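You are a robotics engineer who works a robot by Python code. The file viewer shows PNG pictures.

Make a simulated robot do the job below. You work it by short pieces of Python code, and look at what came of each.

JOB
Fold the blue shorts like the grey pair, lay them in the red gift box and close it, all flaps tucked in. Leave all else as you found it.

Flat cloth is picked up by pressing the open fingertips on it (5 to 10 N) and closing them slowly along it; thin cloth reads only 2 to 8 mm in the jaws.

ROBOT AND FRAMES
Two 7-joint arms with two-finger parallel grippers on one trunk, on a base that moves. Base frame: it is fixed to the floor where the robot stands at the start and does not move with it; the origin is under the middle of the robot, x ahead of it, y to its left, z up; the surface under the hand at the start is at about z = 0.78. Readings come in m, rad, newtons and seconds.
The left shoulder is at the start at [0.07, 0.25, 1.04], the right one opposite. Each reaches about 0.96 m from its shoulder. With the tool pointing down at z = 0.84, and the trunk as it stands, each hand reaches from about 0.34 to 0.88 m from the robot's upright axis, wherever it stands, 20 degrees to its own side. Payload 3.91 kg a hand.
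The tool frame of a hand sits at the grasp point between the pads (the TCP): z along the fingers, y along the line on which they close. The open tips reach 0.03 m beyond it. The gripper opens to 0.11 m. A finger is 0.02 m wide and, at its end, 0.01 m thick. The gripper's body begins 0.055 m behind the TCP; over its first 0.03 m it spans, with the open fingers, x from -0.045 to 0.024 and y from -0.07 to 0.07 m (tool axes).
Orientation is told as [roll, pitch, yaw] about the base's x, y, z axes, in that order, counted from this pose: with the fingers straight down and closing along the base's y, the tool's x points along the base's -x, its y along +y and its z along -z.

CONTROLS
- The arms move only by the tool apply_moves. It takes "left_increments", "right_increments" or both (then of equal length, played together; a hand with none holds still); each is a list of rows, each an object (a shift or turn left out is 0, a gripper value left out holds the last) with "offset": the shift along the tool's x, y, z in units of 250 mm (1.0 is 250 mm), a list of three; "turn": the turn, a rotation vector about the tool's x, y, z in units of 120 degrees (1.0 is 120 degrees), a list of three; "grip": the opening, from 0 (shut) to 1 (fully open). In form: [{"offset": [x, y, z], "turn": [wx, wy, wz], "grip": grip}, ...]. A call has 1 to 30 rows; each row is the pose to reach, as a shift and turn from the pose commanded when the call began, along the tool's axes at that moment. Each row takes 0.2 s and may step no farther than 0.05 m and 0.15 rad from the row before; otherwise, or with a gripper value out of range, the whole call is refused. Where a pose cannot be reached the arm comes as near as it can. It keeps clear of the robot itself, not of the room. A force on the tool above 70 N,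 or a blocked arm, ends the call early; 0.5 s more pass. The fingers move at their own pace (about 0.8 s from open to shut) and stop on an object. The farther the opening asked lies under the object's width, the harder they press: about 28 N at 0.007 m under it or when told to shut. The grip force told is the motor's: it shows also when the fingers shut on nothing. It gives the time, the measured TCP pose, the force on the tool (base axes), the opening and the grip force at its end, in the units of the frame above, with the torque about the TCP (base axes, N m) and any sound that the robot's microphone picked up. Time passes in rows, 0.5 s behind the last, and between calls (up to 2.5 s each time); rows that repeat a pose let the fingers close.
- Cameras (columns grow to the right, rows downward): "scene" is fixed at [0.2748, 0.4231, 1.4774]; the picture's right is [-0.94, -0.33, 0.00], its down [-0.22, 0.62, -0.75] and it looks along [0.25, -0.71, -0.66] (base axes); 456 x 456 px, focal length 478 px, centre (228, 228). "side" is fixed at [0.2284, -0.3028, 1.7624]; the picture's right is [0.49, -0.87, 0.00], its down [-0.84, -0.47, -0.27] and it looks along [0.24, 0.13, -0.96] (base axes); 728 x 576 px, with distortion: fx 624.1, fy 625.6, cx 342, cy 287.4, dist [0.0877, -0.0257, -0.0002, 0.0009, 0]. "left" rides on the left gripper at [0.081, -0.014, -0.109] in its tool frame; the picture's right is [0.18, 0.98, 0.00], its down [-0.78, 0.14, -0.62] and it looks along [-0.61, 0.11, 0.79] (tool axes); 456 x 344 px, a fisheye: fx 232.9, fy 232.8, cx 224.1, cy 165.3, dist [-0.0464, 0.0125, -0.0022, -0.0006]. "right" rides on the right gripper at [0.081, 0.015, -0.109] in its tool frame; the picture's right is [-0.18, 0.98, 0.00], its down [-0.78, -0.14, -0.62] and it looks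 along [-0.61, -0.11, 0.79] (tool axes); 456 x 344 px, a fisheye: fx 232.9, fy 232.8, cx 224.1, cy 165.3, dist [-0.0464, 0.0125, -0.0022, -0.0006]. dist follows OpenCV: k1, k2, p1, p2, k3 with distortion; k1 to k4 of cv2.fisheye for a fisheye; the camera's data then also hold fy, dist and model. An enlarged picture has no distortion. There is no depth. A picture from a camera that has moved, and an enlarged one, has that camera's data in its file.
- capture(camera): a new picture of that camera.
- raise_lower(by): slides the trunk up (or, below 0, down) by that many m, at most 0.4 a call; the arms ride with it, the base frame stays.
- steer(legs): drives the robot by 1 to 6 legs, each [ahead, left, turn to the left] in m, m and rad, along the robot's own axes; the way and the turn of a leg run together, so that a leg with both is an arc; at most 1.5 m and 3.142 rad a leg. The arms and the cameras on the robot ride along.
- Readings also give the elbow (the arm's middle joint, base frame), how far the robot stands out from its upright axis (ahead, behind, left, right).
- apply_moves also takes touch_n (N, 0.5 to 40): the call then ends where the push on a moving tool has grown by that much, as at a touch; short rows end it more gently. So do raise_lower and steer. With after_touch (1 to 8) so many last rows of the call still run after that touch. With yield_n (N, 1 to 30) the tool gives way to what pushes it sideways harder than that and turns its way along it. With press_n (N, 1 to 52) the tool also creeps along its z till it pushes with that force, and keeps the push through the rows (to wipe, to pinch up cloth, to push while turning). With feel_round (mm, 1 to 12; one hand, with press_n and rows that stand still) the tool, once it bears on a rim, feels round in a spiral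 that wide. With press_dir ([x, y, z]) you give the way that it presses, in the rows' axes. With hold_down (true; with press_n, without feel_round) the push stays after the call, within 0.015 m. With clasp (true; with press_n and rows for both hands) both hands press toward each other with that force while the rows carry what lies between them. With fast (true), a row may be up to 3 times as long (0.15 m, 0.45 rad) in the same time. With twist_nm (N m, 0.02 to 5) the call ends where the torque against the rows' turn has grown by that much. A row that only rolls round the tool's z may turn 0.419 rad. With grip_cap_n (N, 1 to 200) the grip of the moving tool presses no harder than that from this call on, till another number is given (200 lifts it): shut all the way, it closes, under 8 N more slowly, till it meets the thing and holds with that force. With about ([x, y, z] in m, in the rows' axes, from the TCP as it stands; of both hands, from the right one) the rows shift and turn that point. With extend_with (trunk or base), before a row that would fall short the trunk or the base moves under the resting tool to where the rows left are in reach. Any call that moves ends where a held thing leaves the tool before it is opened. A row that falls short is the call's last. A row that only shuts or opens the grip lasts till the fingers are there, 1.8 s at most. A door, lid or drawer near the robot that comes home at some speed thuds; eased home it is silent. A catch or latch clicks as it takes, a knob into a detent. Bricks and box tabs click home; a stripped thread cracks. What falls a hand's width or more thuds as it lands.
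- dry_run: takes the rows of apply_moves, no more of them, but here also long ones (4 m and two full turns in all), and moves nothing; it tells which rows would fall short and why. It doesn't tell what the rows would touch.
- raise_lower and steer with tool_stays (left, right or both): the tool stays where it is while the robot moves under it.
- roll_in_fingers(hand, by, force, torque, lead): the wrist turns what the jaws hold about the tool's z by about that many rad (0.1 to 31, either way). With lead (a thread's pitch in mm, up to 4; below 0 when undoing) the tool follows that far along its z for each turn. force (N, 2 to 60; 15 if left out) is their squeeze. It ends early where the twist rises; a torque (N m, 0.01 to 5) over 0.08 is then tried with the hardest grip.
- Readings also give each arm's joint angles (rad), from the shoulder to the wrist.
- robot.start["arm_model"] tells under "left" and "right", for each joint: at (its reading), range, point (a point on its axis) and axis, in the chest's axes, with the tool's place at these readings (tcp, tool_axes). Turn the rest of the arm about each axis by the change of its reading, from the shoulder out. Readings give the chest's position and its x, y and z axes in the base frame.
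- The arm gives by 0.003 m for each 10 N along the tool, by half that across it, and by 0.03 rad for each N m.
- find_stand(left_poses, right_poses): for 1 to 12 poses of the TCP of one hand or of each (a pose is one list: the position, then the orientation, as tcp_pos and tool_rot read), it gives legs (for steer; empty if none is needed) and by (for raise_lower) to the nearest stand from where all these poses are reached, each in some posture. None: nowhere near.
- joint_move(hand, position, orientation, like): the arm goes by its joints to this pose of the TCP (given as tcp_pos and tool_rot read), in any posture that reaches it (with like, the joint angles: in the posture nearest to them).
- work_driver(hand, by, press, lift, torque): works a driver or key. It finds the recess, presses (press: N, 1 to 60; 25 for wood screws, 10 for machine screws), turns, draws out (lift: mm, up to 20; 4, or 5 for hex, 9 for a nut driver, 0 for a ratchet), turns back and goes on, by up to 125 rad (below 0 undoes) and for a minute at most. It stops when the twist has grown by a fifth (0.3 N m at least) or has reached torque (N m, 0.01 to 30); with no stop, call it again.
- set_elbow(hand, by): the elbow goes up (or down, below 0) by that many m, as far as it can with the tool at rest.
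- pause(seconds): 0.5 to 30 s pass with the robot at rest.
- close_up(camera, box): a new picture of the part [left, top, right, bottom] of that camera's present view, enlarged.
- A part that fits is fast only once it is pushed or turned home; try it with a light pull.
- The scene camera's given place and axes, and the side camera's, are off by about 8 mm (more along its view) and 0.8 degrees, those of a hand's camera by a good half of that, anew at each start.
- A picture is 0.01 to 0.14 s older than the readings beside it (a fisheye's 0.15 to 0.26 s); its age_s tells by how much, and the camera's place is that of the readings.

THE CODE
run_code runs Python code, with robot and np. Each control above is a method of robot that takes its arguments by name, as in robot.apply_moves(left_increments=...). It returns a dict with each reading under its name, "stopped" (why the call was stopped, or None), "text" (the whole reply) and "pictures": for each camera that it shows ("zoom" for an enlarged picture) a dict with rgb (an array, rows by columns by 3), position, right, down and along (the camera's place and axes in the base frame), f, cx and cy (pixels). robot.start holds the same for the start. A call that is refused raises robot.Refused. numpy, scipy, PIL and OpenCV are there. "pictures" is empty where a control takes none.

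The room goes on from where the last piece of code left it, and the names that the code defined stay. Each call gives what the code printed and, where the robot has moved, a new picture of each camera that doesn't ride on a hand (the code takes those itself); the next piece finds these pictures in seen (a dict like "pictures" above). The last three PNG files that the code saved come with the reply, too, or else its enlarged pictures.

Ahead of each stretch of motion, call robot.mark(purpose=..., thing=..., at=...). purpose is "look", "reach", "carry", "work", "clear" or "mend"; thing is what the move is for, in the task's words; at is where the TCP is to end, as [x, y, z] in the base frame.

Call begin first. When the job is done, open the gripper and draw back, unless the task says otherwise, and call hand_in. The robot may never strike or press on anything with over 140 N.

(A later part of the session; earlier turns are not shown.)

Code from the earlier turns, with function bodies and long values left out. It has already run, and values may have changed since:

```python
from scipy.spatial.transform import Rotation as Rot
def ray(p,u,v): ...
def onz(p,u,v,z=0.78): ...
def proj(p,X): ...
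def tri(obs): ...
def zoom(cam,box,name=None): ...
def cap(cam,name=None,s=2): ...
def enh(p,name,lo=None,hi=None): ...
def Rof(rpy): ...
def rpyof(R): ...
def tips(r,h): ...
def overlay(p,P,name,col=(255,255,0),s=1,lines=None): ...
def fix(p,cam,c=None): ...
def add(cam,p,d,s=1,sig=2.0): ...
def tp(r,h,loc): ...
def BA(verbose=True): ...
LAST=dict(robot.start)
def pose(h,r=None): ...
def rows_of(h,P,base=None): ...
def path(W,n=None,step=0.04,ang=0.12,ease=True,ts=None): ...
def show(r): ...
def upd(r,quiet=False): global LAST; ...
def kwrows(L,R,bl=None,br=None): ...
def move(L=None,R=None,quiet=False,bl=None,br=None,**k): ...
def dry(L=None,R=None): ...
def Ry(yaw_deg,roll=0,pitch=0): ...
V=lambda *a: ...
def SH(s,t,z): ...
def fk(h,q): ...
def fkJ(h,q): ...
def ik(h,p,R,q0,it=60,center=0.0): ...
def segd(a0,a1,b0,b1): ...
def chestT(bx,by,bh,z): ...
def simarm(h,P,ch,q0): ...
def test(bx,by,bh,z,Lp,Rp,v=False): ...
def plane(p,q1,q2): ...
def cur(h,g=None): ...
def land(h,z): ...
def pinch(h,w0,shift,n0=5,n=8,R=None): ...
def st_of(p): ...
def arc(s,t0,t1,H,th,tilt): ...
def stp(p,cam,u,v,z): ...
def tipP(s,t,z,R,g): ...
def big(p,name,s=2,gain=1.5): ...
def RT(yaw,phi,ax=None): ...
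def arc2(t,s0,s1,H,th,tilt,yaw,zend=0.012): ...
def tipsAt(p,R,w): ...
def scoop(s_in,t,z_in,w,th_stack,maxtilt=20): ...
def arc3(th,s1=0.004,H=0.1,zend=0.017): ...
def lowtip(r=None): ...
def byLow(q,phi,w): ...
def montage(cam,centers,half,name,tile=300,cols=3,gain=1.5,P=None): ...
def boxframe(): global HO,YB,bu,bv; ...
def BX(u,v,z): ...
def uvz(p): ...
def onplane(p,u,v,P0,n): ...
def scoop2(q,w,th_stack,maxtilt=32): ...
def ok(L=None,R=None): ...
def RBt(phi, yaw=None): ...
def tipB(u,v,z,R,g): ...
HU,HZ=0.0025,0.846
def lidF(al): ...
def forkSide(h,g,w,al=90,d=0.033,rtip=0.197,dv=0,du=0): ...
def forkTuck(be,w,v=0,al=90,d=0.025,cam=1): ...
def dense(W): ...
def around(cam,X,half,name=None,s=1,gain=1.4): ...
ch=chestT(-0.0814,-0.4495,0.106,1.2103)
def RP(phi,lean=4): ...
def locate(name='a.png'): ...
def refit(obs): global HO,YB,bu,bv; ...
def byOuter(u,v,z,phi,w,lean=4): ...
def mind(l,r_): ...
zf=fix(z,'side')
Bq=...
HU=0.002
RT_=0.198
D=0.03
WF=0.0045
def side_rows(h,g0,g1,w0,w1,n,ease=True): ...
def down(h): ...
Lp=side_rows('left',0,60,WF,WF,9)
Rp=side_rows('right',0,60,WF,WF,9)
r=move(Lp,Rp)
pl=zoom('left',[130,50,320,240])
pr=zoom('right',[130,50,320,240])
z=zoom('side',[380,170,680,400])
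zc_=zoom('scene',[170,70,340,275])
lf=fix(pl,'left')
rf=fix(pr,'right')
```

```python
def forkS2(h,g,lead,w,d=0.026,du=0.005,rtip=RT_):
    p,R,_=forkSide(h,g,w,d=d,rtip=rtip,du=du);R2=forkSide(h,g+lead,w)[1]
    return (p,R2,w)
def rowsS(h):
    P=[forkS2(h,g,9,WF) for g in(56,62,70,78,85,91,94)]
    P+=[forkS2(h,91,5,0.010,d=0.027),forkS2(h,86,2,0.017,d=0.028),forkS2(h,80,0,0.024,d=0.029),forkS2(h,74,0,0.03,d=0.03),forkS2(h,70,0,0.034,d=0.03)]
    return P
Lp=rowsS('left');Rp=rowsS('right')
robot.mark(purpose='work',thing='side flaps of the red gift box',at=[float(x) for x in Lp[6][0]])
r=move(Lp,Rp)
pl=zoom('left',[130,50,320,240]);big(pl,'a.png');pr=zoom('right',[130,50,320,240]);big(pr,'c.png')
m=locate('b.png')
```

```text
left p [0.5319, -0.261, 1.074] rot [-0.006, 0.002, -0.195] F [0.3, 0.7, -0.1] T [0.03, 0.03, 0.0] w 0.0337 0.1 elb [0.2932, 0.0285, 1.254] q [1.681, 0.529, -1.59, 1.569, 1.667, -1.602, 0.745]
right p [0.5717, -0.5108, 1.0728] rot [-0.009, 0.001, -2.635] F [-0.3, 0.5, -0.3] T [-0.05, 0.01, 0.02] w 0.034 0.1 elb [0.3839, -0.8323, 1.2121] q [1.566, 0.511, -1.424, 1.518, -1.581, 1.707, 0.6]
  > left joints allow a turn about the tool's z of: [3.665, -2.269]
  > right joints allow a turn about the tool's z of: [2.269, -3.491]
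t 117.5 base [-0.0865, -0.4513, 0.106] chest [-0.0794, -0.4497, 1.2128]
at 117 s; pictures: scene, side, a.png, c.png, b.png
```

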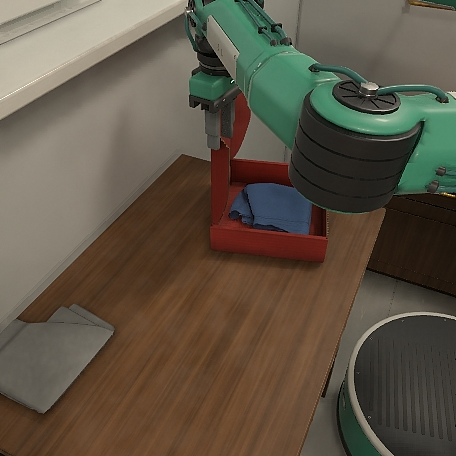

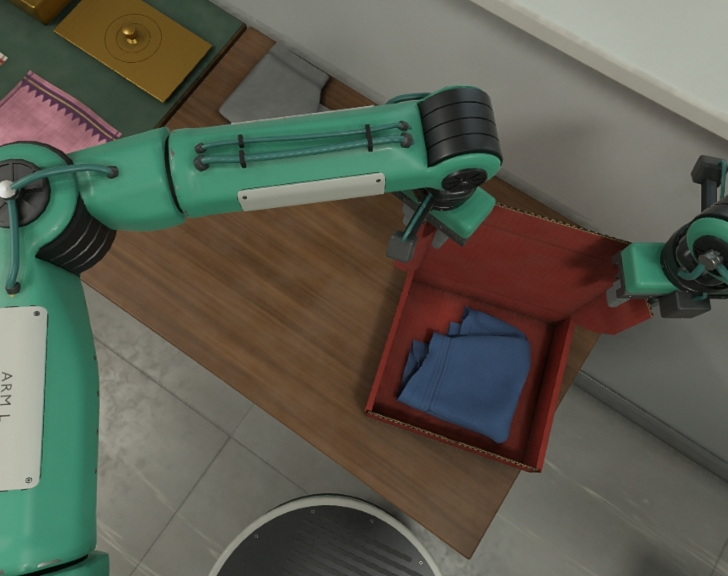

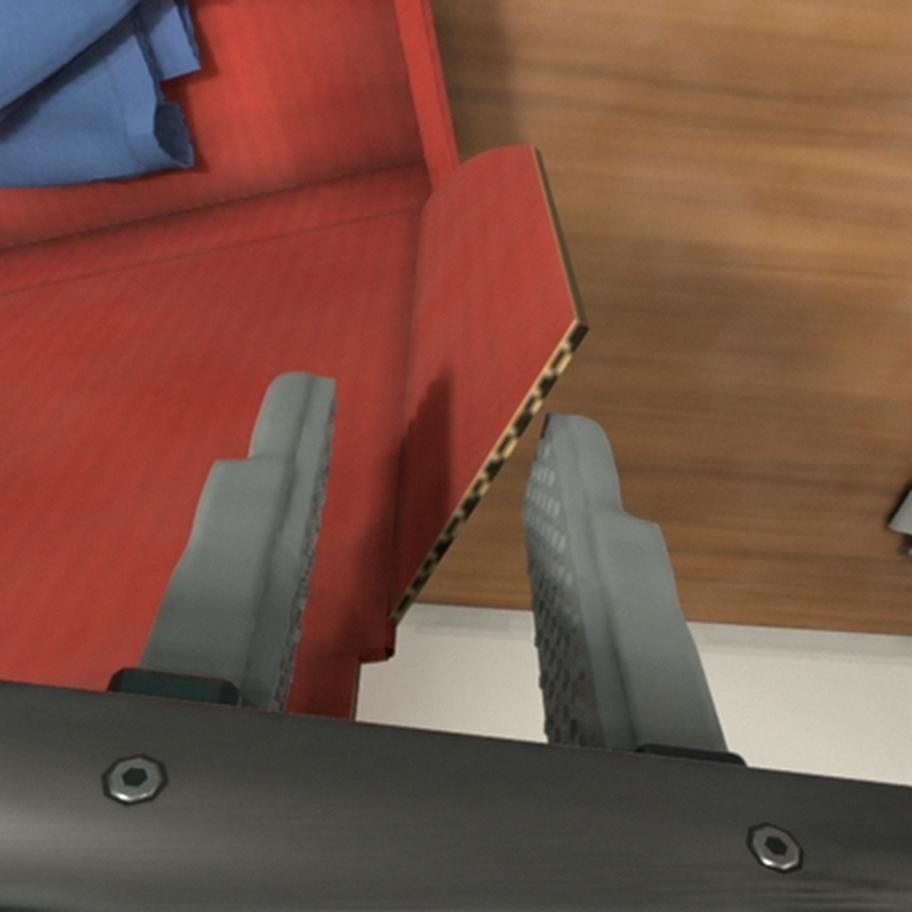

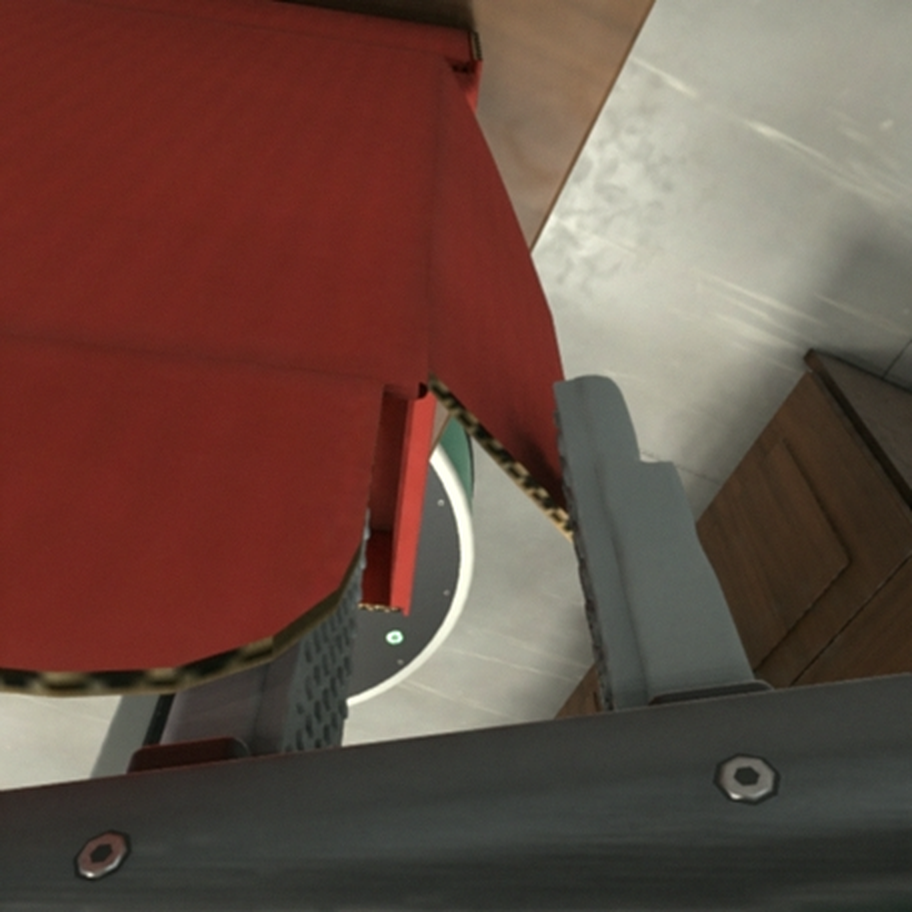

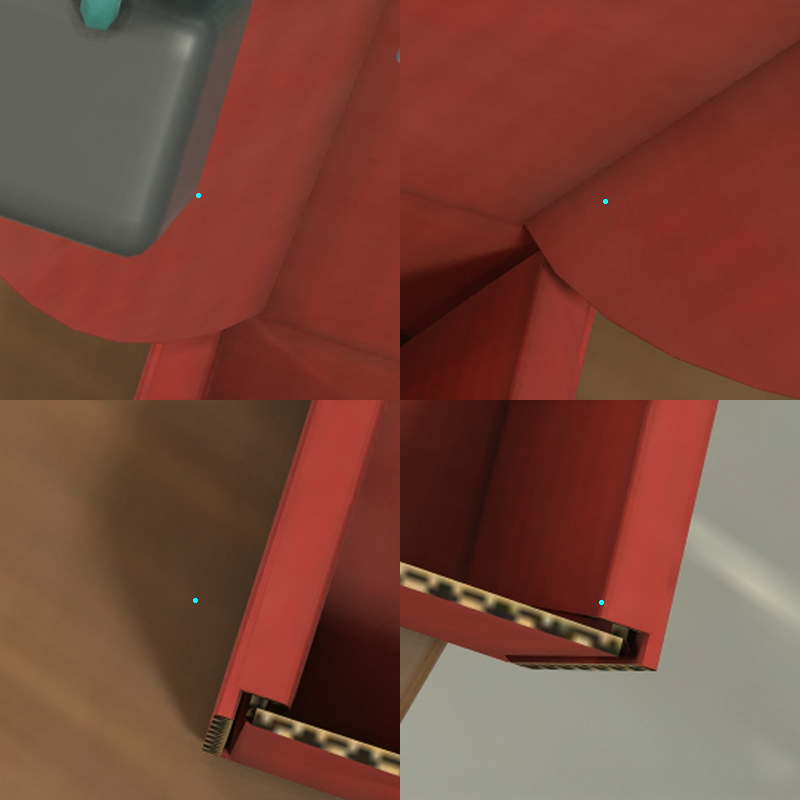

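```python
refit({k:(fix(m[i],'side'),*q) for i,k,q in[(2,'FL',(213,716)),(3,'FR',(657,668))]})
lf=fix(pl,'left');rf=fix(pr,'right')
A1=uvz(onz(lf,582/2,326/2,1.049));A0=uvz(onz(lf,396/2,620/2,1.067));print('L tip',A1,'root',A0,np.degrees(np.arctan2(A1[0]-A0[0],A1[1]-A0[1])),'kink',uvz(onz(lf,536/2,146/2,0.943)))
B0=uvz(onz(rf,433/2,380/2,1.067));B1=uvz(onz(rf,570/2,530/2,1.055));print('R root',B0,B1,np.degrees(np.arctan2(B1[0]-B0[0],B0[1]-B1[1])))
for h in('left','right'): print(h,np.round([uvz(t)[:2] for t in tips(LAST,h)],4).tolist())
pl2=zoom('left',[215,115,285,185]);big(pl2,'a.png')
z=zoom('side',[590,260,680,350]);big(z,'b.png',1,1.6)
zc_=zoom('scene',[190,100,270,180]);big(zc_,'c.png',2,1.3)
```

```text
box [ 0.5759 -0.383   0.    ] 10.949666907348384 res 0.0002414303169638865
L tip [0.0384 0.1549 1.049 ] root [0.0016 0.1175 1.067 ] 44.49727907374945 kink [0.0382 0.1553 0.943 ]
R root [ 0.0043 -0.1206  1.067 ] [ 0.0342 -0.1468  1.055 ] 48.80315900303549
left [[0.0172, 0.1086], [0.0357, 0.1162], [0.021, 0.0994], [0.0395, 0.1069], [0.0045, 0.1399], [0.023, 0.1474], [0.0007, 0.1491], [0.0193, 0.1567]]
right [[0.0432, -0.1113], [0.0242, -0.1051], [0.0463, -0.1018], [0.0273, -0.0956], [0.0326, -0.1437], [0.0136, -0.1374], [0.0295, -0.1532], [0.0105, -0.147]]
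at 117 s; pictures: a.png, b.png, c.png
```

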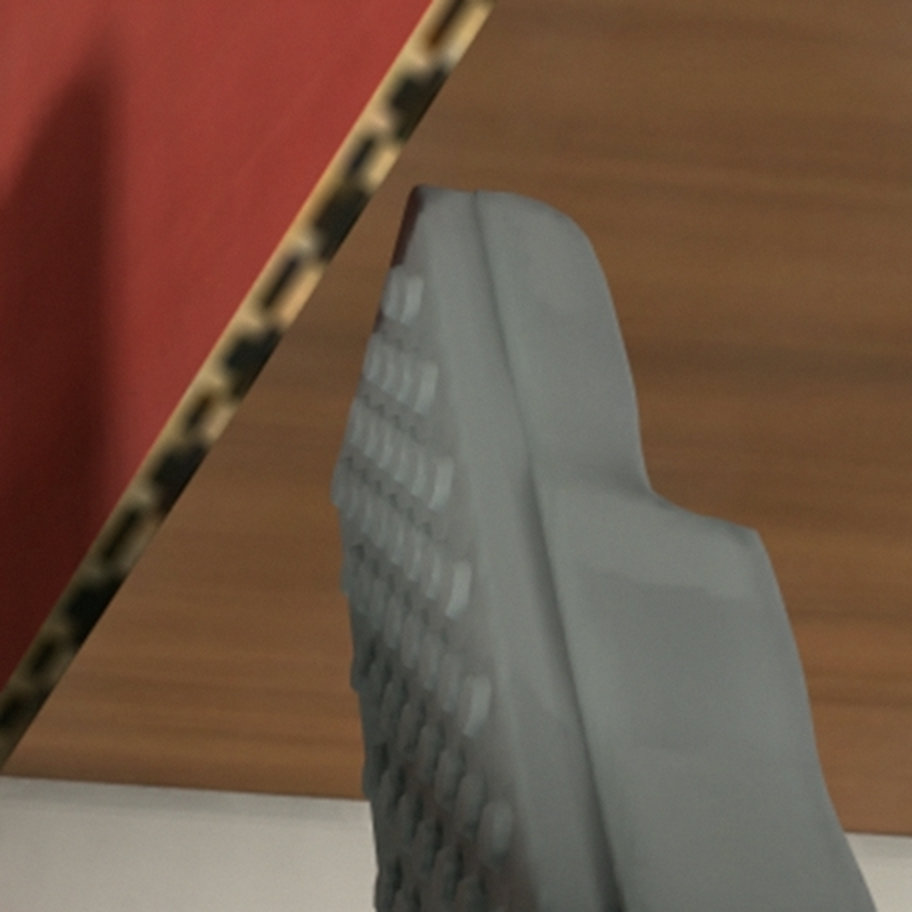

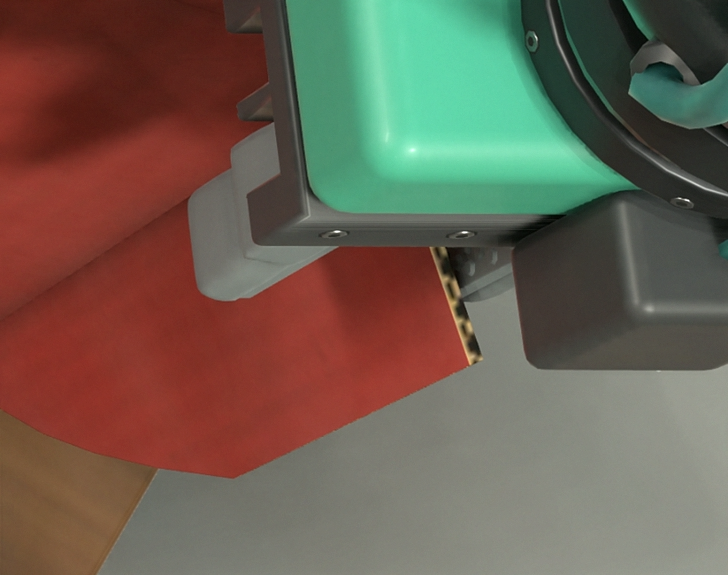

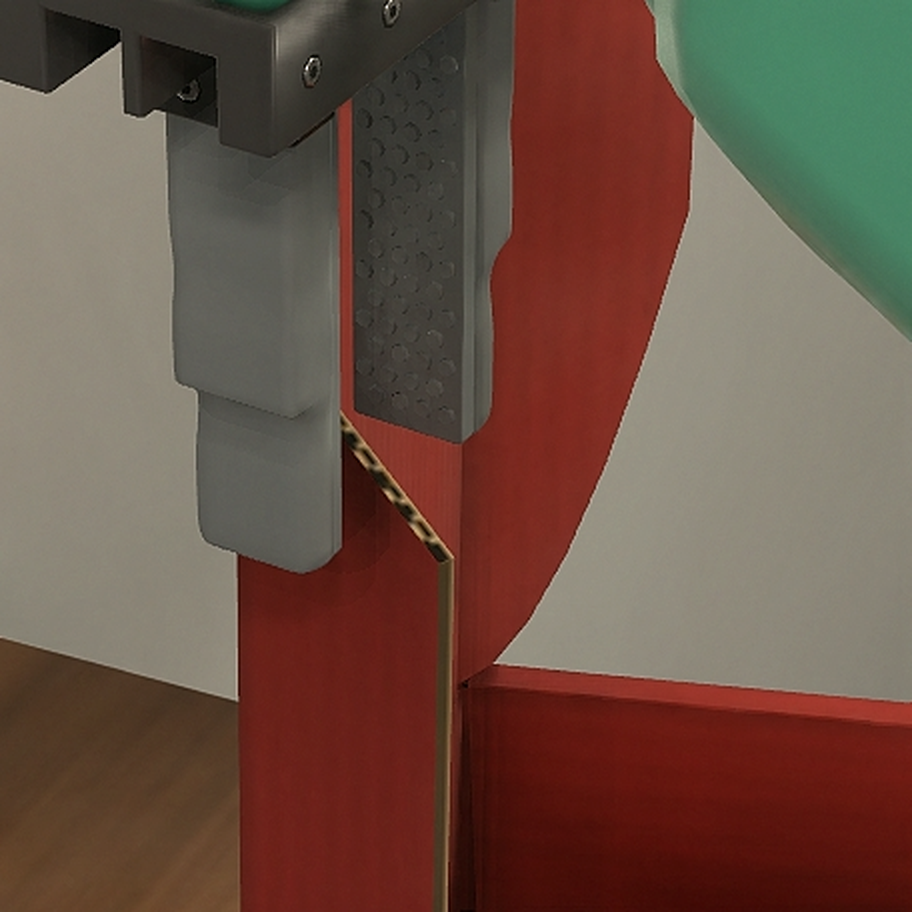

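```python
def pusher(h,al,gap,r=0.19,n=0.032,tilt=20,du=0):
    """closed fingers; the tip's inner lower edge lies at v=+-gap on the flap"""
    sg=1 if h=='left' else -1;er,en=lidF(al)
    R=Rot.from_rotvec(np.radians(tilt)*sg*bu).as_matrix()@Ry(YB-90 if h=='left' else YB-180)
    out=sg*bv-R[:,2]*(sg*bv@R[:,2]);out/=np.linalg.norm(out)
    c=BX(HU+du,sg*gap,HZ)+er*r+en*n
    return (c+out*0.01-R[:,2]*0.03,R,0)
print(pusher('left',90,0.117)[1][:,2]@bv,pusher('right',90,0.117)[1][:,2]@bv)
pL,RLc=pose('left');pR,RRc=pose('right')
hT=forkTuck(0,0.03,v=0.02,d=0.068)
Lp=path([cur('left',0.034),(pL+V(0,0,0.035),RLc,0.034),(BX(0.022,0.10,1.172),Ry(YB-40),0.032),hT],n=12)
sb=pusher('right',90,0.168,r=0.225,n=0.022)
Rp=path([cur('right',0.034),(pR+V(0,0,0.03),RRc,0.034),sb],n=12)
l=simarm('left',Lp,ch,LAST['left_joint angles']);r_=simarm('right',Rp,ch,LAST['right_joint angles']);print(mind(l,r_))
if ok(Lp,Rp):
    robot.mark(purpose='reach',thing='front flap of the red gift box',at=[float(x) for x in hT[0]])
    r=move(Lp,Rp)
    pl=zoom('left',[130,50,320,240]);big(pl,'a.png');pr=zoom('right',[100,20,350,270]);big(pr,'c.png')
    m=locate('b.png')
```

```text
-0.3420201433256687 0.34202014332566866
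[0.25, 0.25, 0.24, 0.23, 0.23, 0.22, 0.22, 0.22, 0.22, 0.22, 0.22, 0.22]
every row is in reach
left p [0.5685, -0.3645, 1.1717] rot [0.0, 0.002, -1.372] F [-0.6, 0.1, -0.5] T [0.0, -0.01, 0.0] w 0.031 0.0 elb [0.3348, -0.0831, 1.2927] q [1.775, 0.236, -1.485, 1.26, 1.717, -1.756, -0.428]
right p [0.5886, -0.575, 1.0965] rot [-0.348, 0.005, -2.949] F [0.1, -0.1, 0.2] T [-0.03, 0.01, 0.02] w 0.0001 21.3 elb [0.3495, -0.9039, 1.1898] q [1.484, 0.703, -1.262, 1.503, -1.398, 1.583, 0.717]
  > left joints allow a turn about the tool's z of: [2.443, -3.491]
  > right joints allow a turn about the tool's z of: [2.269, -3.665]
t 121.1 base [-0.0865, -0.4513, 0.106] chest [-0.0802, -0.4503, 1.2124]
at 121 s; pictures: scene, side, a.png, c.png, b.png
```

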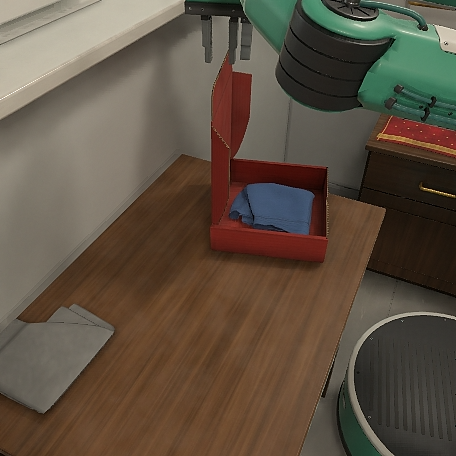

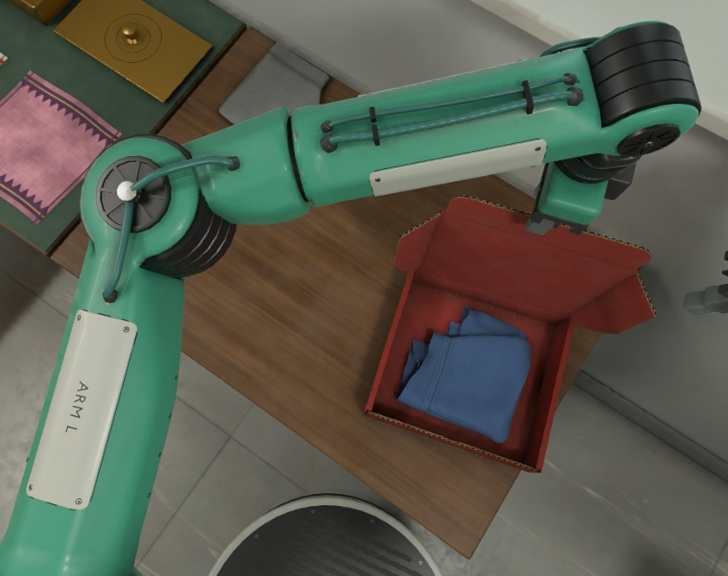

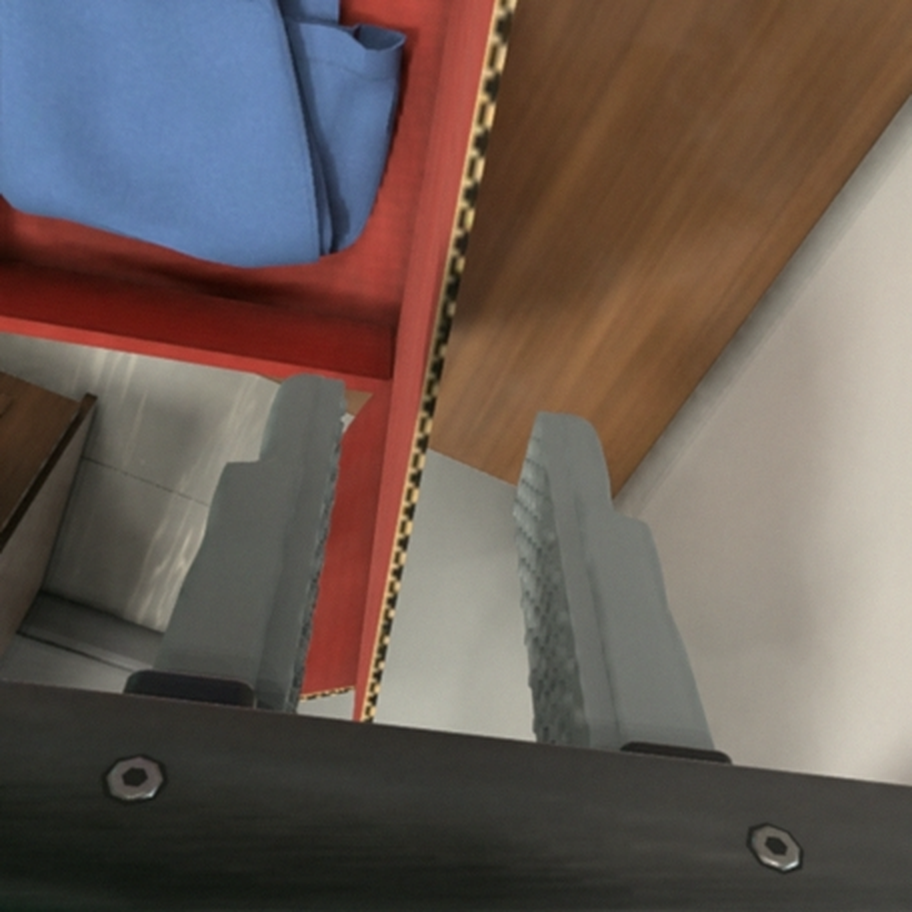

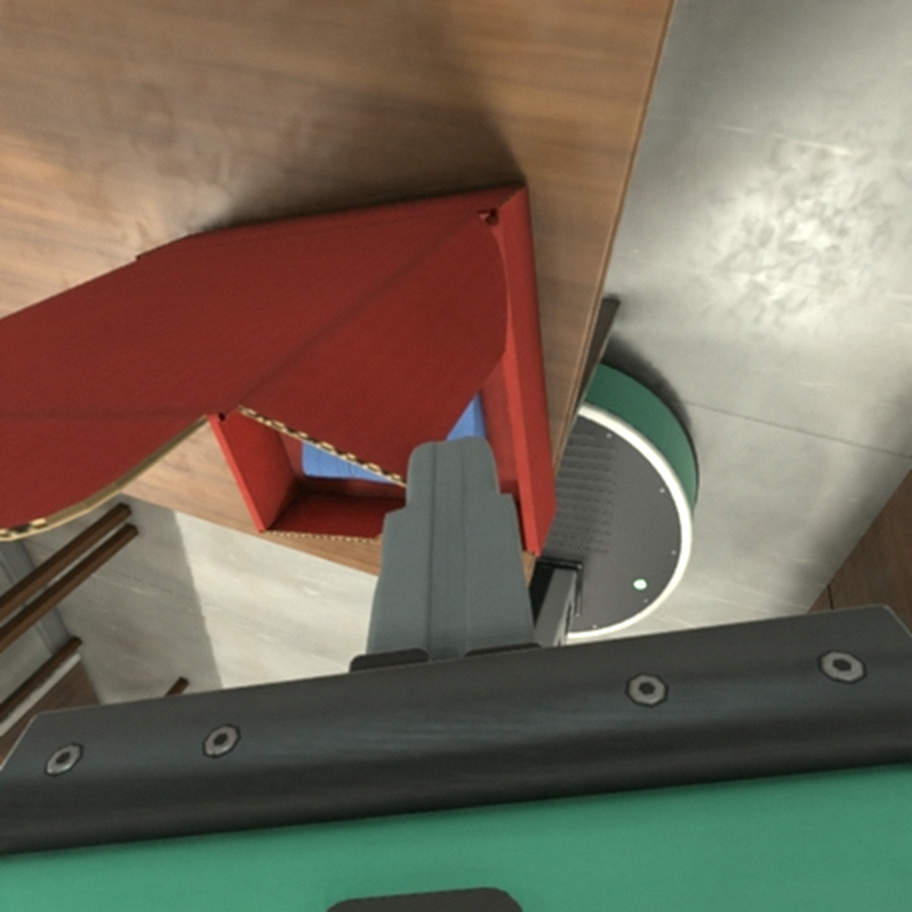

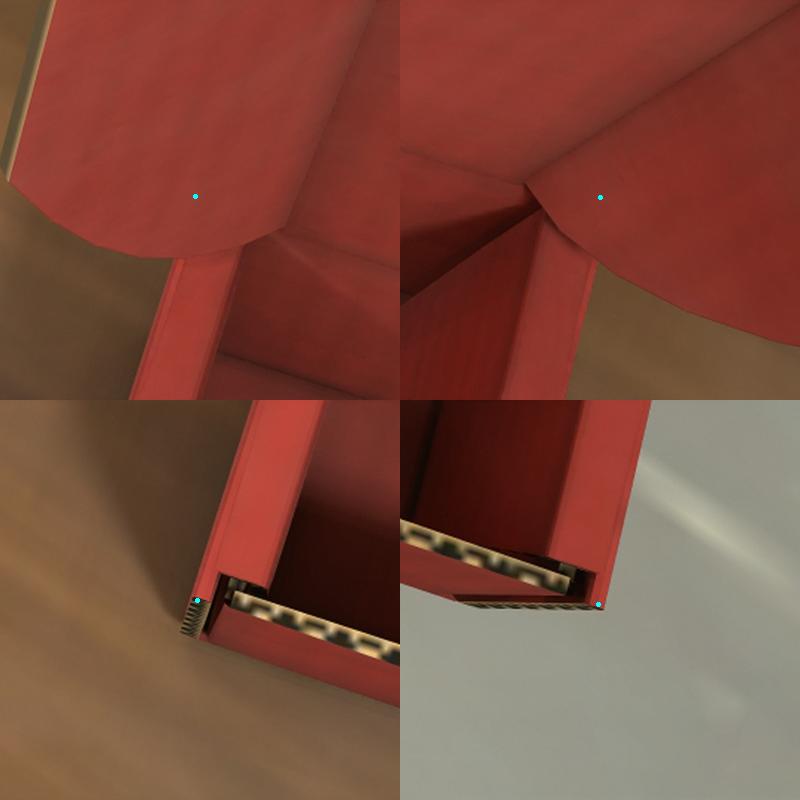

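```python
lf=fix(pl,'left')
E=[uvz(onz(lf,u/2,v/2,1.1245)) for u,v in[(505,0),(432,400),(367,720)]];print(np.round(E,4),uvz(tp(LAST,'left',[0,0,0.03])))
ut=float(np.interp(0.02,[e[1] for e in E][::-1],[e[0] for e in E][::-1]))-0.0016;print('tuck u',ut)
def forkT2(be,lead,w,dc=0.037,v=0.02,du=None):
    du=ut-HU if du is None else du
    p,R,_=forkTuck(be,w,v=v,d=dc);c=p+R[:,2]*0.03+bu*du
    R2=forkTuck(be+lead,w)[1];return (c+R2[:,2]*0.013-R2[:,2]*0.03,R2,w)
Pd=path([cur('left',0.03),forkT2(0,0,0.014)],n=4)+[forkT2(0,0,WF)]
n=17;s=np.arange(1,n+1)/n;s=0.65*s+0.35*s*s*(3-2*s)
Pf=[forkT2(max(0,112*x-6*min(1,112*x/20)),6*min(1,112*x/20),WF) for x in s]
Po=[forkT2(102,4,0.009),forkT2(96,2,0.015),forkT2(90,0,0.021),forkT2(82,0,0.027),forkT2(74,0,0.032),forkT2(66,0,0.036)]
print(max(Rot.from_matrix(A_[1].T@B_[1]).magnitude() for A_,B_ in zip(Pf+Po,(Pf+Po)[1:])))
if ok(Pd+Pf+Po):
    robot.mark(purpose='reach',thing='front flap of the red gift box',at=[float(x) for x in Pd[-1][0]])
    r=move(Pd,quiet=True);print(r['stopped'],r['left_wrist_force'],r['left_gripper_width'])
    robot.mark(purpose='work',thing='front flap of the red gift box',at=[float(x) for x in Pf[-1][0]])
    r=move(Pf)
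    pl=zoom('left',[130,50,320,240]);big(pl,'a.png');pr=zoom('right',[60,20,350,310]);big(pr,'c.png')
    m=locate('b.png')
```

```text
[[ 0.0059  0.0824  1.1245]
 [ 0.0053  0.0167  1.1245]
 [ 0.0061 -0.0722  1.1245]] [0.0037 0.0196 1.1417]
tuck u 0.003738751199679066
0.1396263401595464
every row is in reach
None [-1.0, -0.4, -0.1] 0.0038
left p [0.5187, -0.3756, 1.0577] rot [1.948, -0.002, -1.384] F [0.4, 0.8, -0.3] T [-0.04, 0.25, -0.07] w 0.0062 7.2 elb [0.3511, -0.1052, 1.2034] q [1.569, 0.164, -2.204, 1.862, -0.389, -2.007, 0.511]
right p [0.5884, -0.5749, 1.0963] rot [-0.349, 0.006, -2.95] F [-0.2, -0.3, -0.4] T [-0.04, 0.0, 0.02] w 0.0001 21.6 elb [0.3495, -0.9039, 1.1898] q [1.475, 0.703, -1.258, 1.503, -1.403, 1.581, 0.717]
  > left joints allow a turn about the tool's z of: [3.491, -3.142]
t 126.7 base [-0.0865, -0.4513, 0.106] chest [-0.0802, -0.4513, 1.215]
at 127 s; pictures: scene, side, a.png, c.png, b.png
```

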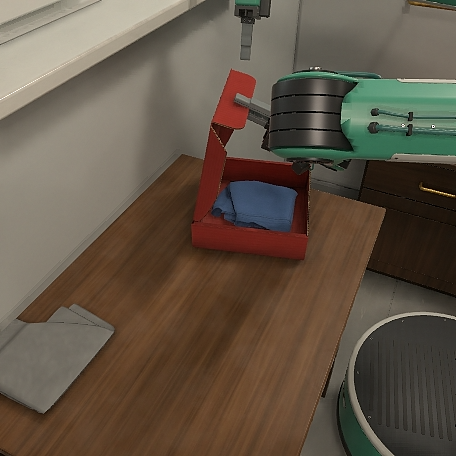

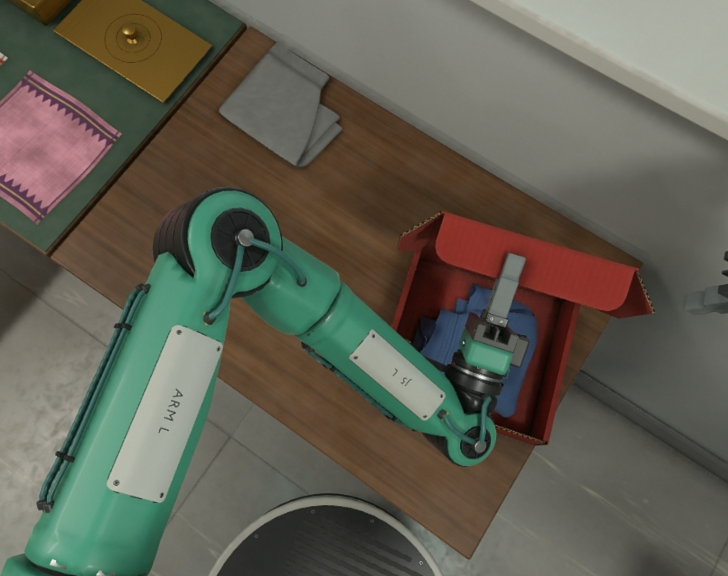

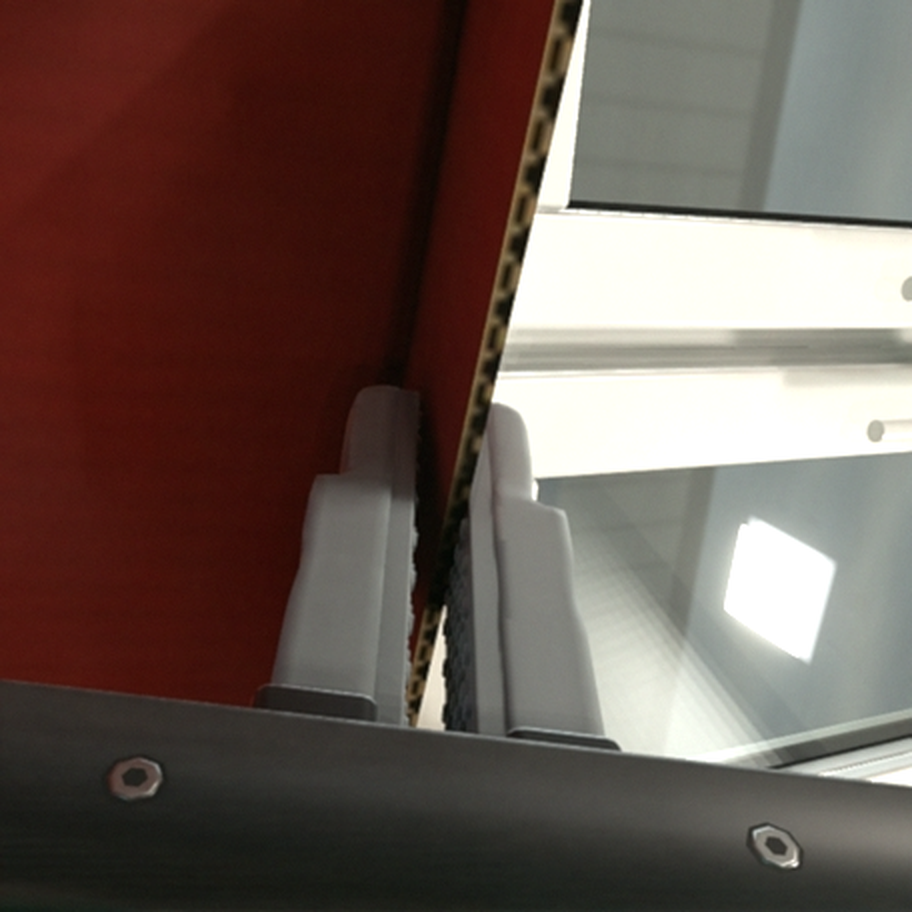

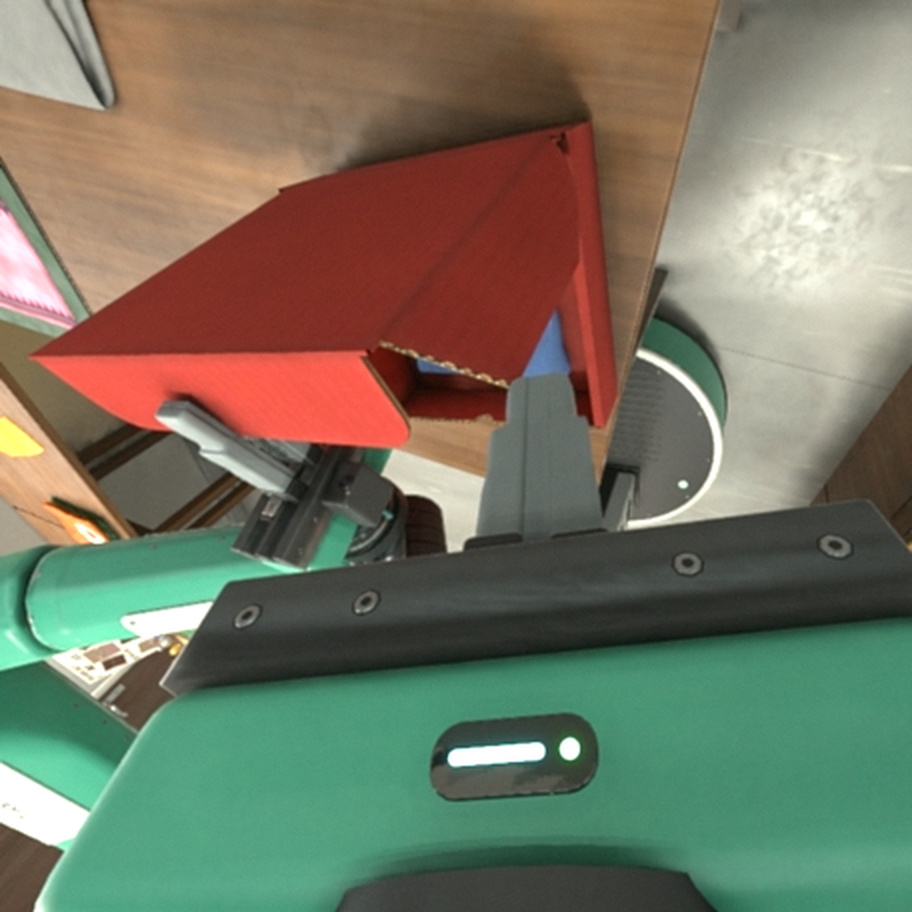

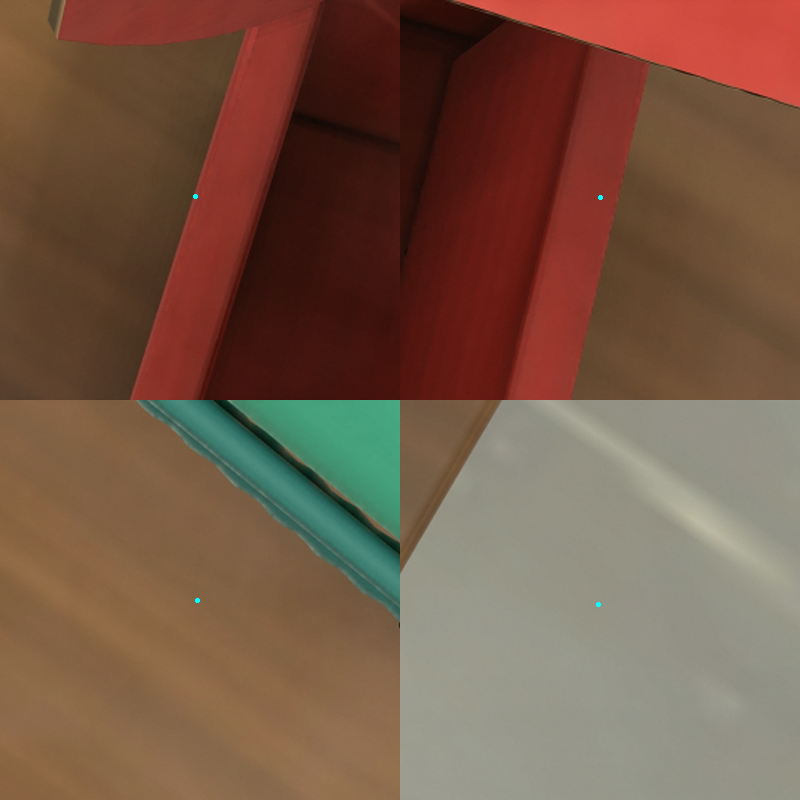

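```python
Pm=[forkT2(110,6,WF),forkT2(115,6,WF),forkT2(118,6,WF)]
Po=[forkT2(114,4,0.009),forkT2(108,2,0.015),forkT2(102,0,0.021),forkT2(95,0,0.028),forkT2(88,0,0.035),forkT2(82,0,0.042)]
if ok(Pm+Po):
    robot.mark(purpose='work',thing='front flap of the red gift box',at=[float(x) for x in Pm[-1][0]])
    r=move(Pm+Po)
    pl=zoom('left',[100,20,350,270]);big(pl,'a.png');pr=zoom('right',[60,20,350,310]);big(pr,'c.png')
    zc_=zoom('scene',[160,50,330,270]);big(zc_,'b.png',2,1.3)
```

```text
every row is in reach
left p [0.5142, -0.3747, 1.0804] rot [1.44, 0.0, -1.378] F [-0.6, -0.1, 0.3] T [-0.02, -0.03, 0.05] w 0.0428 0.5 elb [0.3179, -0.0383, 1.1224] q [1.339, 0.347, -1.627, 2.04, -0.122, -1.787, 0.051]
right p [0.5883, -0.5746, 1.0965] rot [-0.347, 0.005, -2.946] F [0.1, -0.1, 1.2] T [0.03, 0.01, -0.01] w 0.0001 21.5 elb [0.3493, -0.9007, 1.1912] q [1.496, 0.705, -1.278, 1.499, -1.388, 1.578, 0.717]
  > left joints allow a turn about the tool's z of: [4.189, -3.84]
t 128.9 base [-0.0865, -0.4513, 0.106] chest [-0.0811, -0.4494, 1.2102]
at 129 s; pictures: scene, side, a.png, c.png, b.png
```

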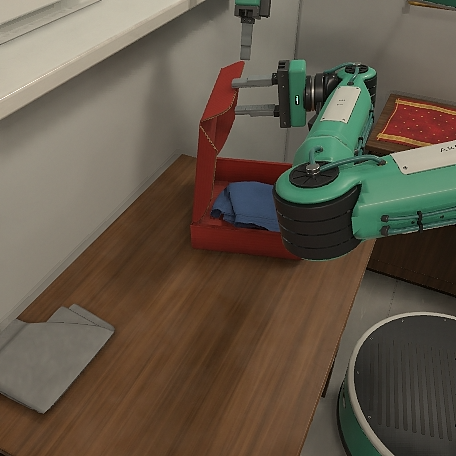

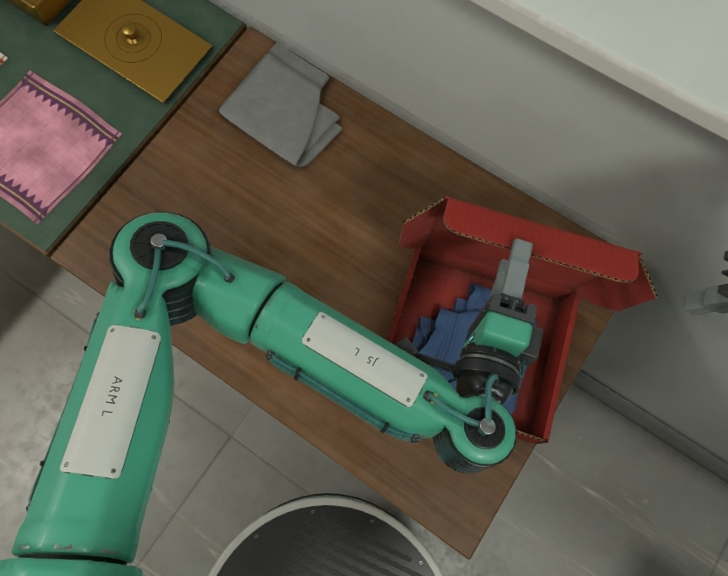

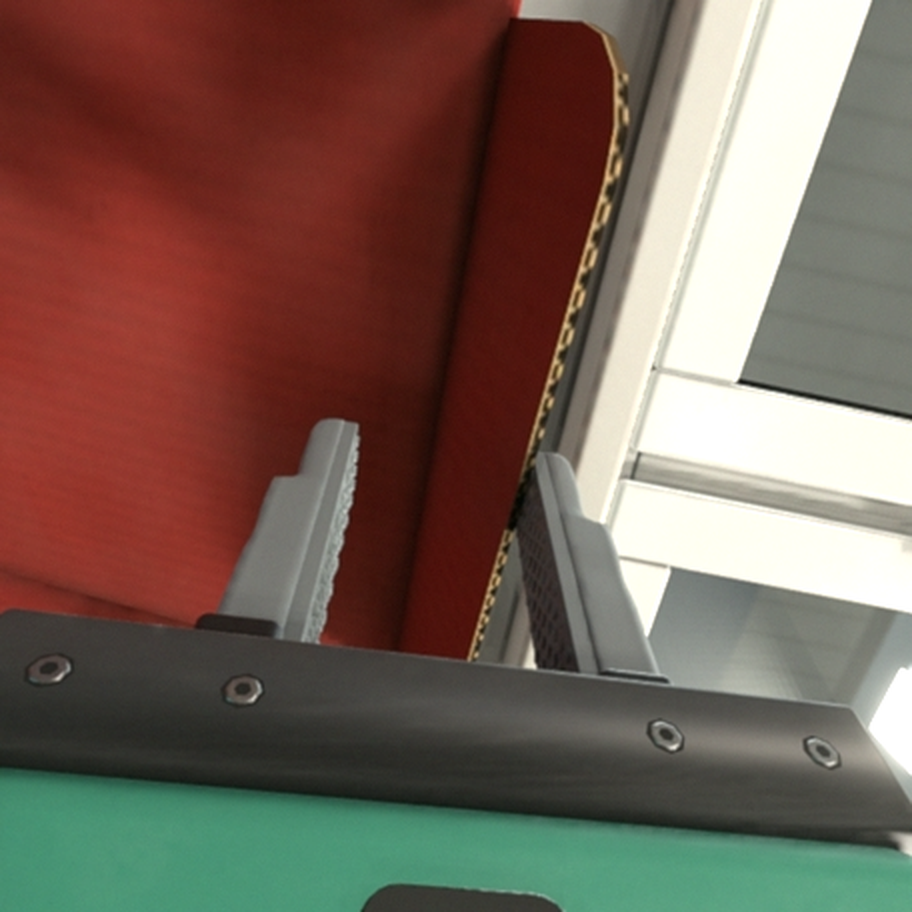

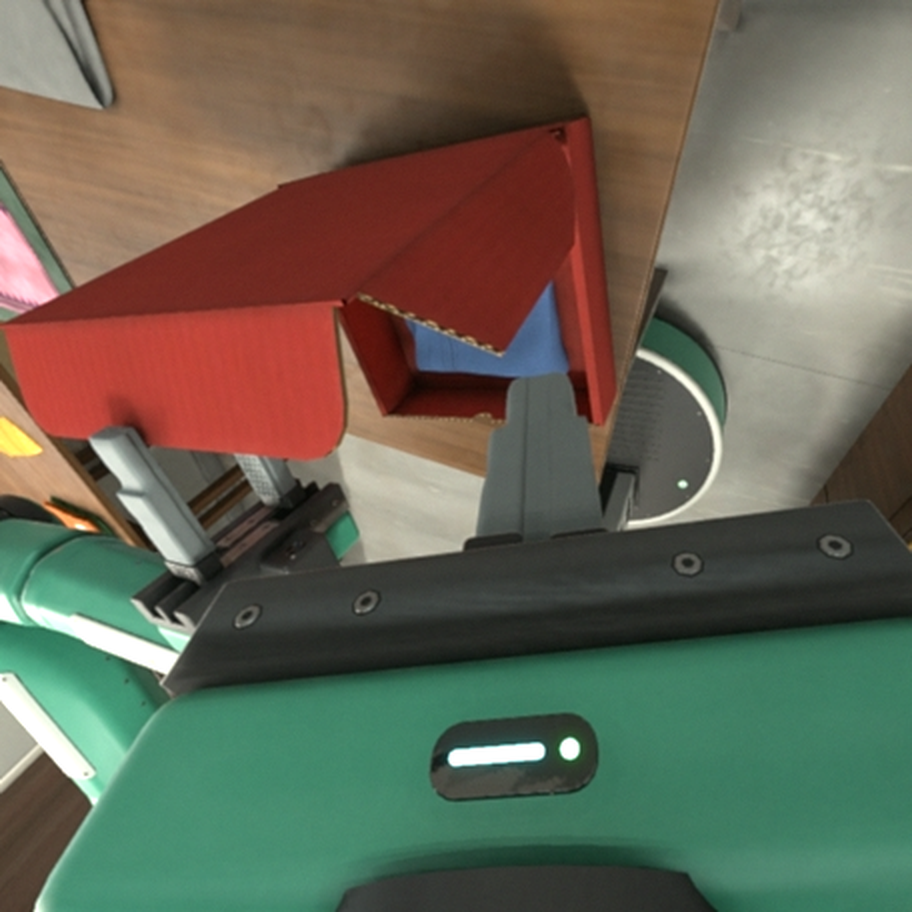

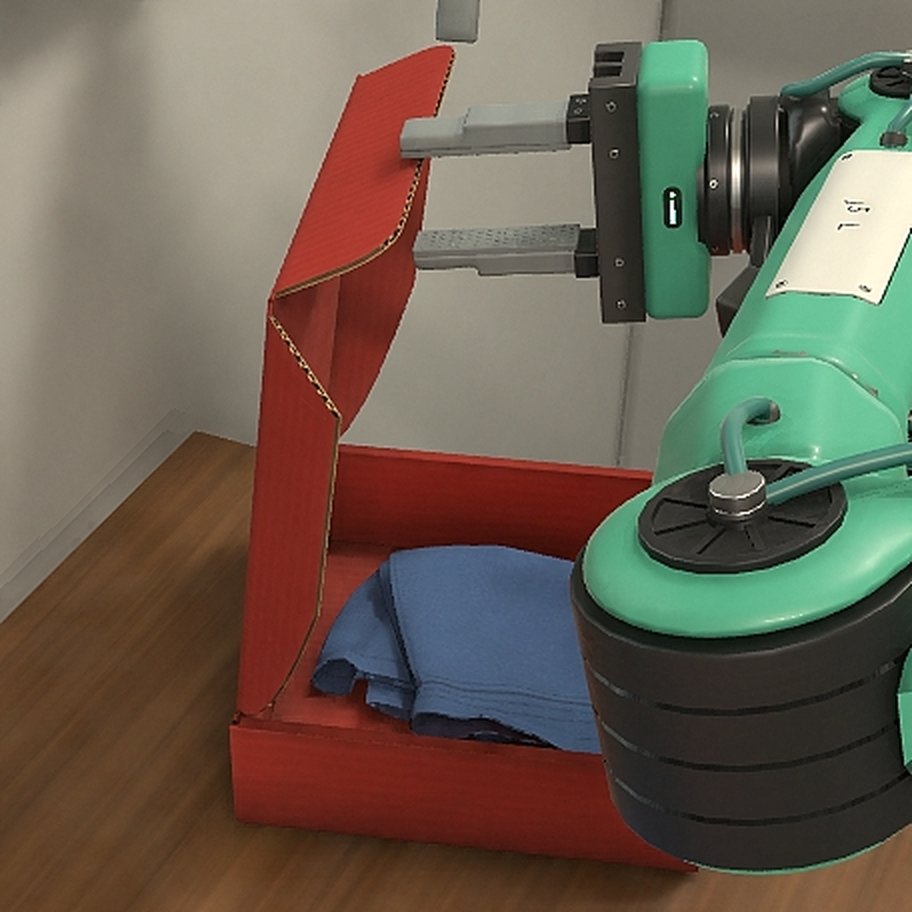

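```python
m=montage('side',[(547,441),(578,297)],18,'a.png',cols=2,tile=400)
print(onz(fix(zc_,'scene'),231/2,725/2,0.844),onz(fix(seen['side'],'side'),548,442,0.844))
refit({'BL':(fix(zc_,'scene'),231/2,725/2),'FR':(fix(seen['side'],'side'),548,442)})
sbL=pusher('left',85,0.168,r=0.225,n=0.022)
p0,R_=pose('left');print(uvz(tp(LAST,'left',[0,0,0.03])))
Rm=Rot.from_rotvec(np.radians(10)*bu).as_matrix()@forkTuck(45,0)[1]
Lp=path([cur('left',0.042),(p0-R_[:,2]*0.025+V(0,0,0.008)+bv*0.01,R_,0.042),(BX(0.115,0.14,1.115),Rm,0.02),(BX(0.065,0.19,1.105),Rot.from_rotvec(np.radians(17)*bu).as_matrix()@forkTuck(12,0)[1],0.004),sbL],n=16)
print(np.round([uvz(p+R[:,2]*0.03) for p,R,g in Lp],3))
sbR=pusher('right',85,0.168,r=0.225,n=0.022)
Rp=path([cur('right',0),sbR],n=6)
if ok(Lp,Rp):
    robot.mark(purpose='reach',thing='side flaps of the red gift box',at=[float(x) for x in sbL[0]])
    r=move(Lp,[cur('right',0)]*10+Rp)
    pl=zoom('left',[100,20,350,270]);big(pl,'a.png');pr=zoom('right',[60,20,350,310]);big(pr,'c.png')
    m=locate('b.png')
```

```text
[ 0.5932 -0.2496  0.844 ] [ 0.4123 -0.5467  0.844 ]
box [ 0.618  -0.3756  0.    ] 10.936126873809677 res 0.0006554393191769148
[0.072  0.0206 1.0765]
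[[0.091 0.027 1.084]
 [0.098 0.034 1.089]
 [0.099 0.044 1.092]
 [0.099 0.06  1.094]
 [0.098 0.08  1.096]
 [0.096 0.101 1.096]
 [0.095 0.122 1.096]
 [0.094 0.139 1.094]
 [0.09  0.153 1.091]
 [0.082 0.165 1.087]
 [0.073 0.175 1.084]
 [0.065 0.18  1.08 ]
 [0.059 0.181 1.077]
 [0.053 0.18  1.073]
 [0.048 0.179 1.068]
 [0.044 0.177 1.065]]
every row is in reach
left p [0.5412, -0.1991, 1.0926] rot [-0.003, -0.349, -1.381] F [-0.4, -0.8, 0.0] T [0.02, 0.01, 0.02] w 0.0002 22.4 elb [0.2485, 0.073, 1.1397] q [1.307, 0.67, -1.007, 1.578, 1.569, -1.681, -0.623]
right p [0.6102, -0.5665, 1.0926] rot [-0.346, -0.002, -2.957] F [0.3, -0.1, 0.4] T [0.0, 0.03, -0.01] w 0.0001 22.1 elb [0.3591, -0.8852, 1.1932] q [1.497, 0.653, -1.286, 1.405, -1.396, 1.583, 0.682]
  > left joints allow a turn about the tool's z of: [2.269, -3.491]
  > right joints allow a turn about the tool's z of: [2.269, -3.665]
t 133.1 base [-0.0865, -0.4513, 0.106] chest [-0.0791, -0.4483, 1.2116]
at 133 s; pictures: scene, side, a.png, c.png, b.png
```

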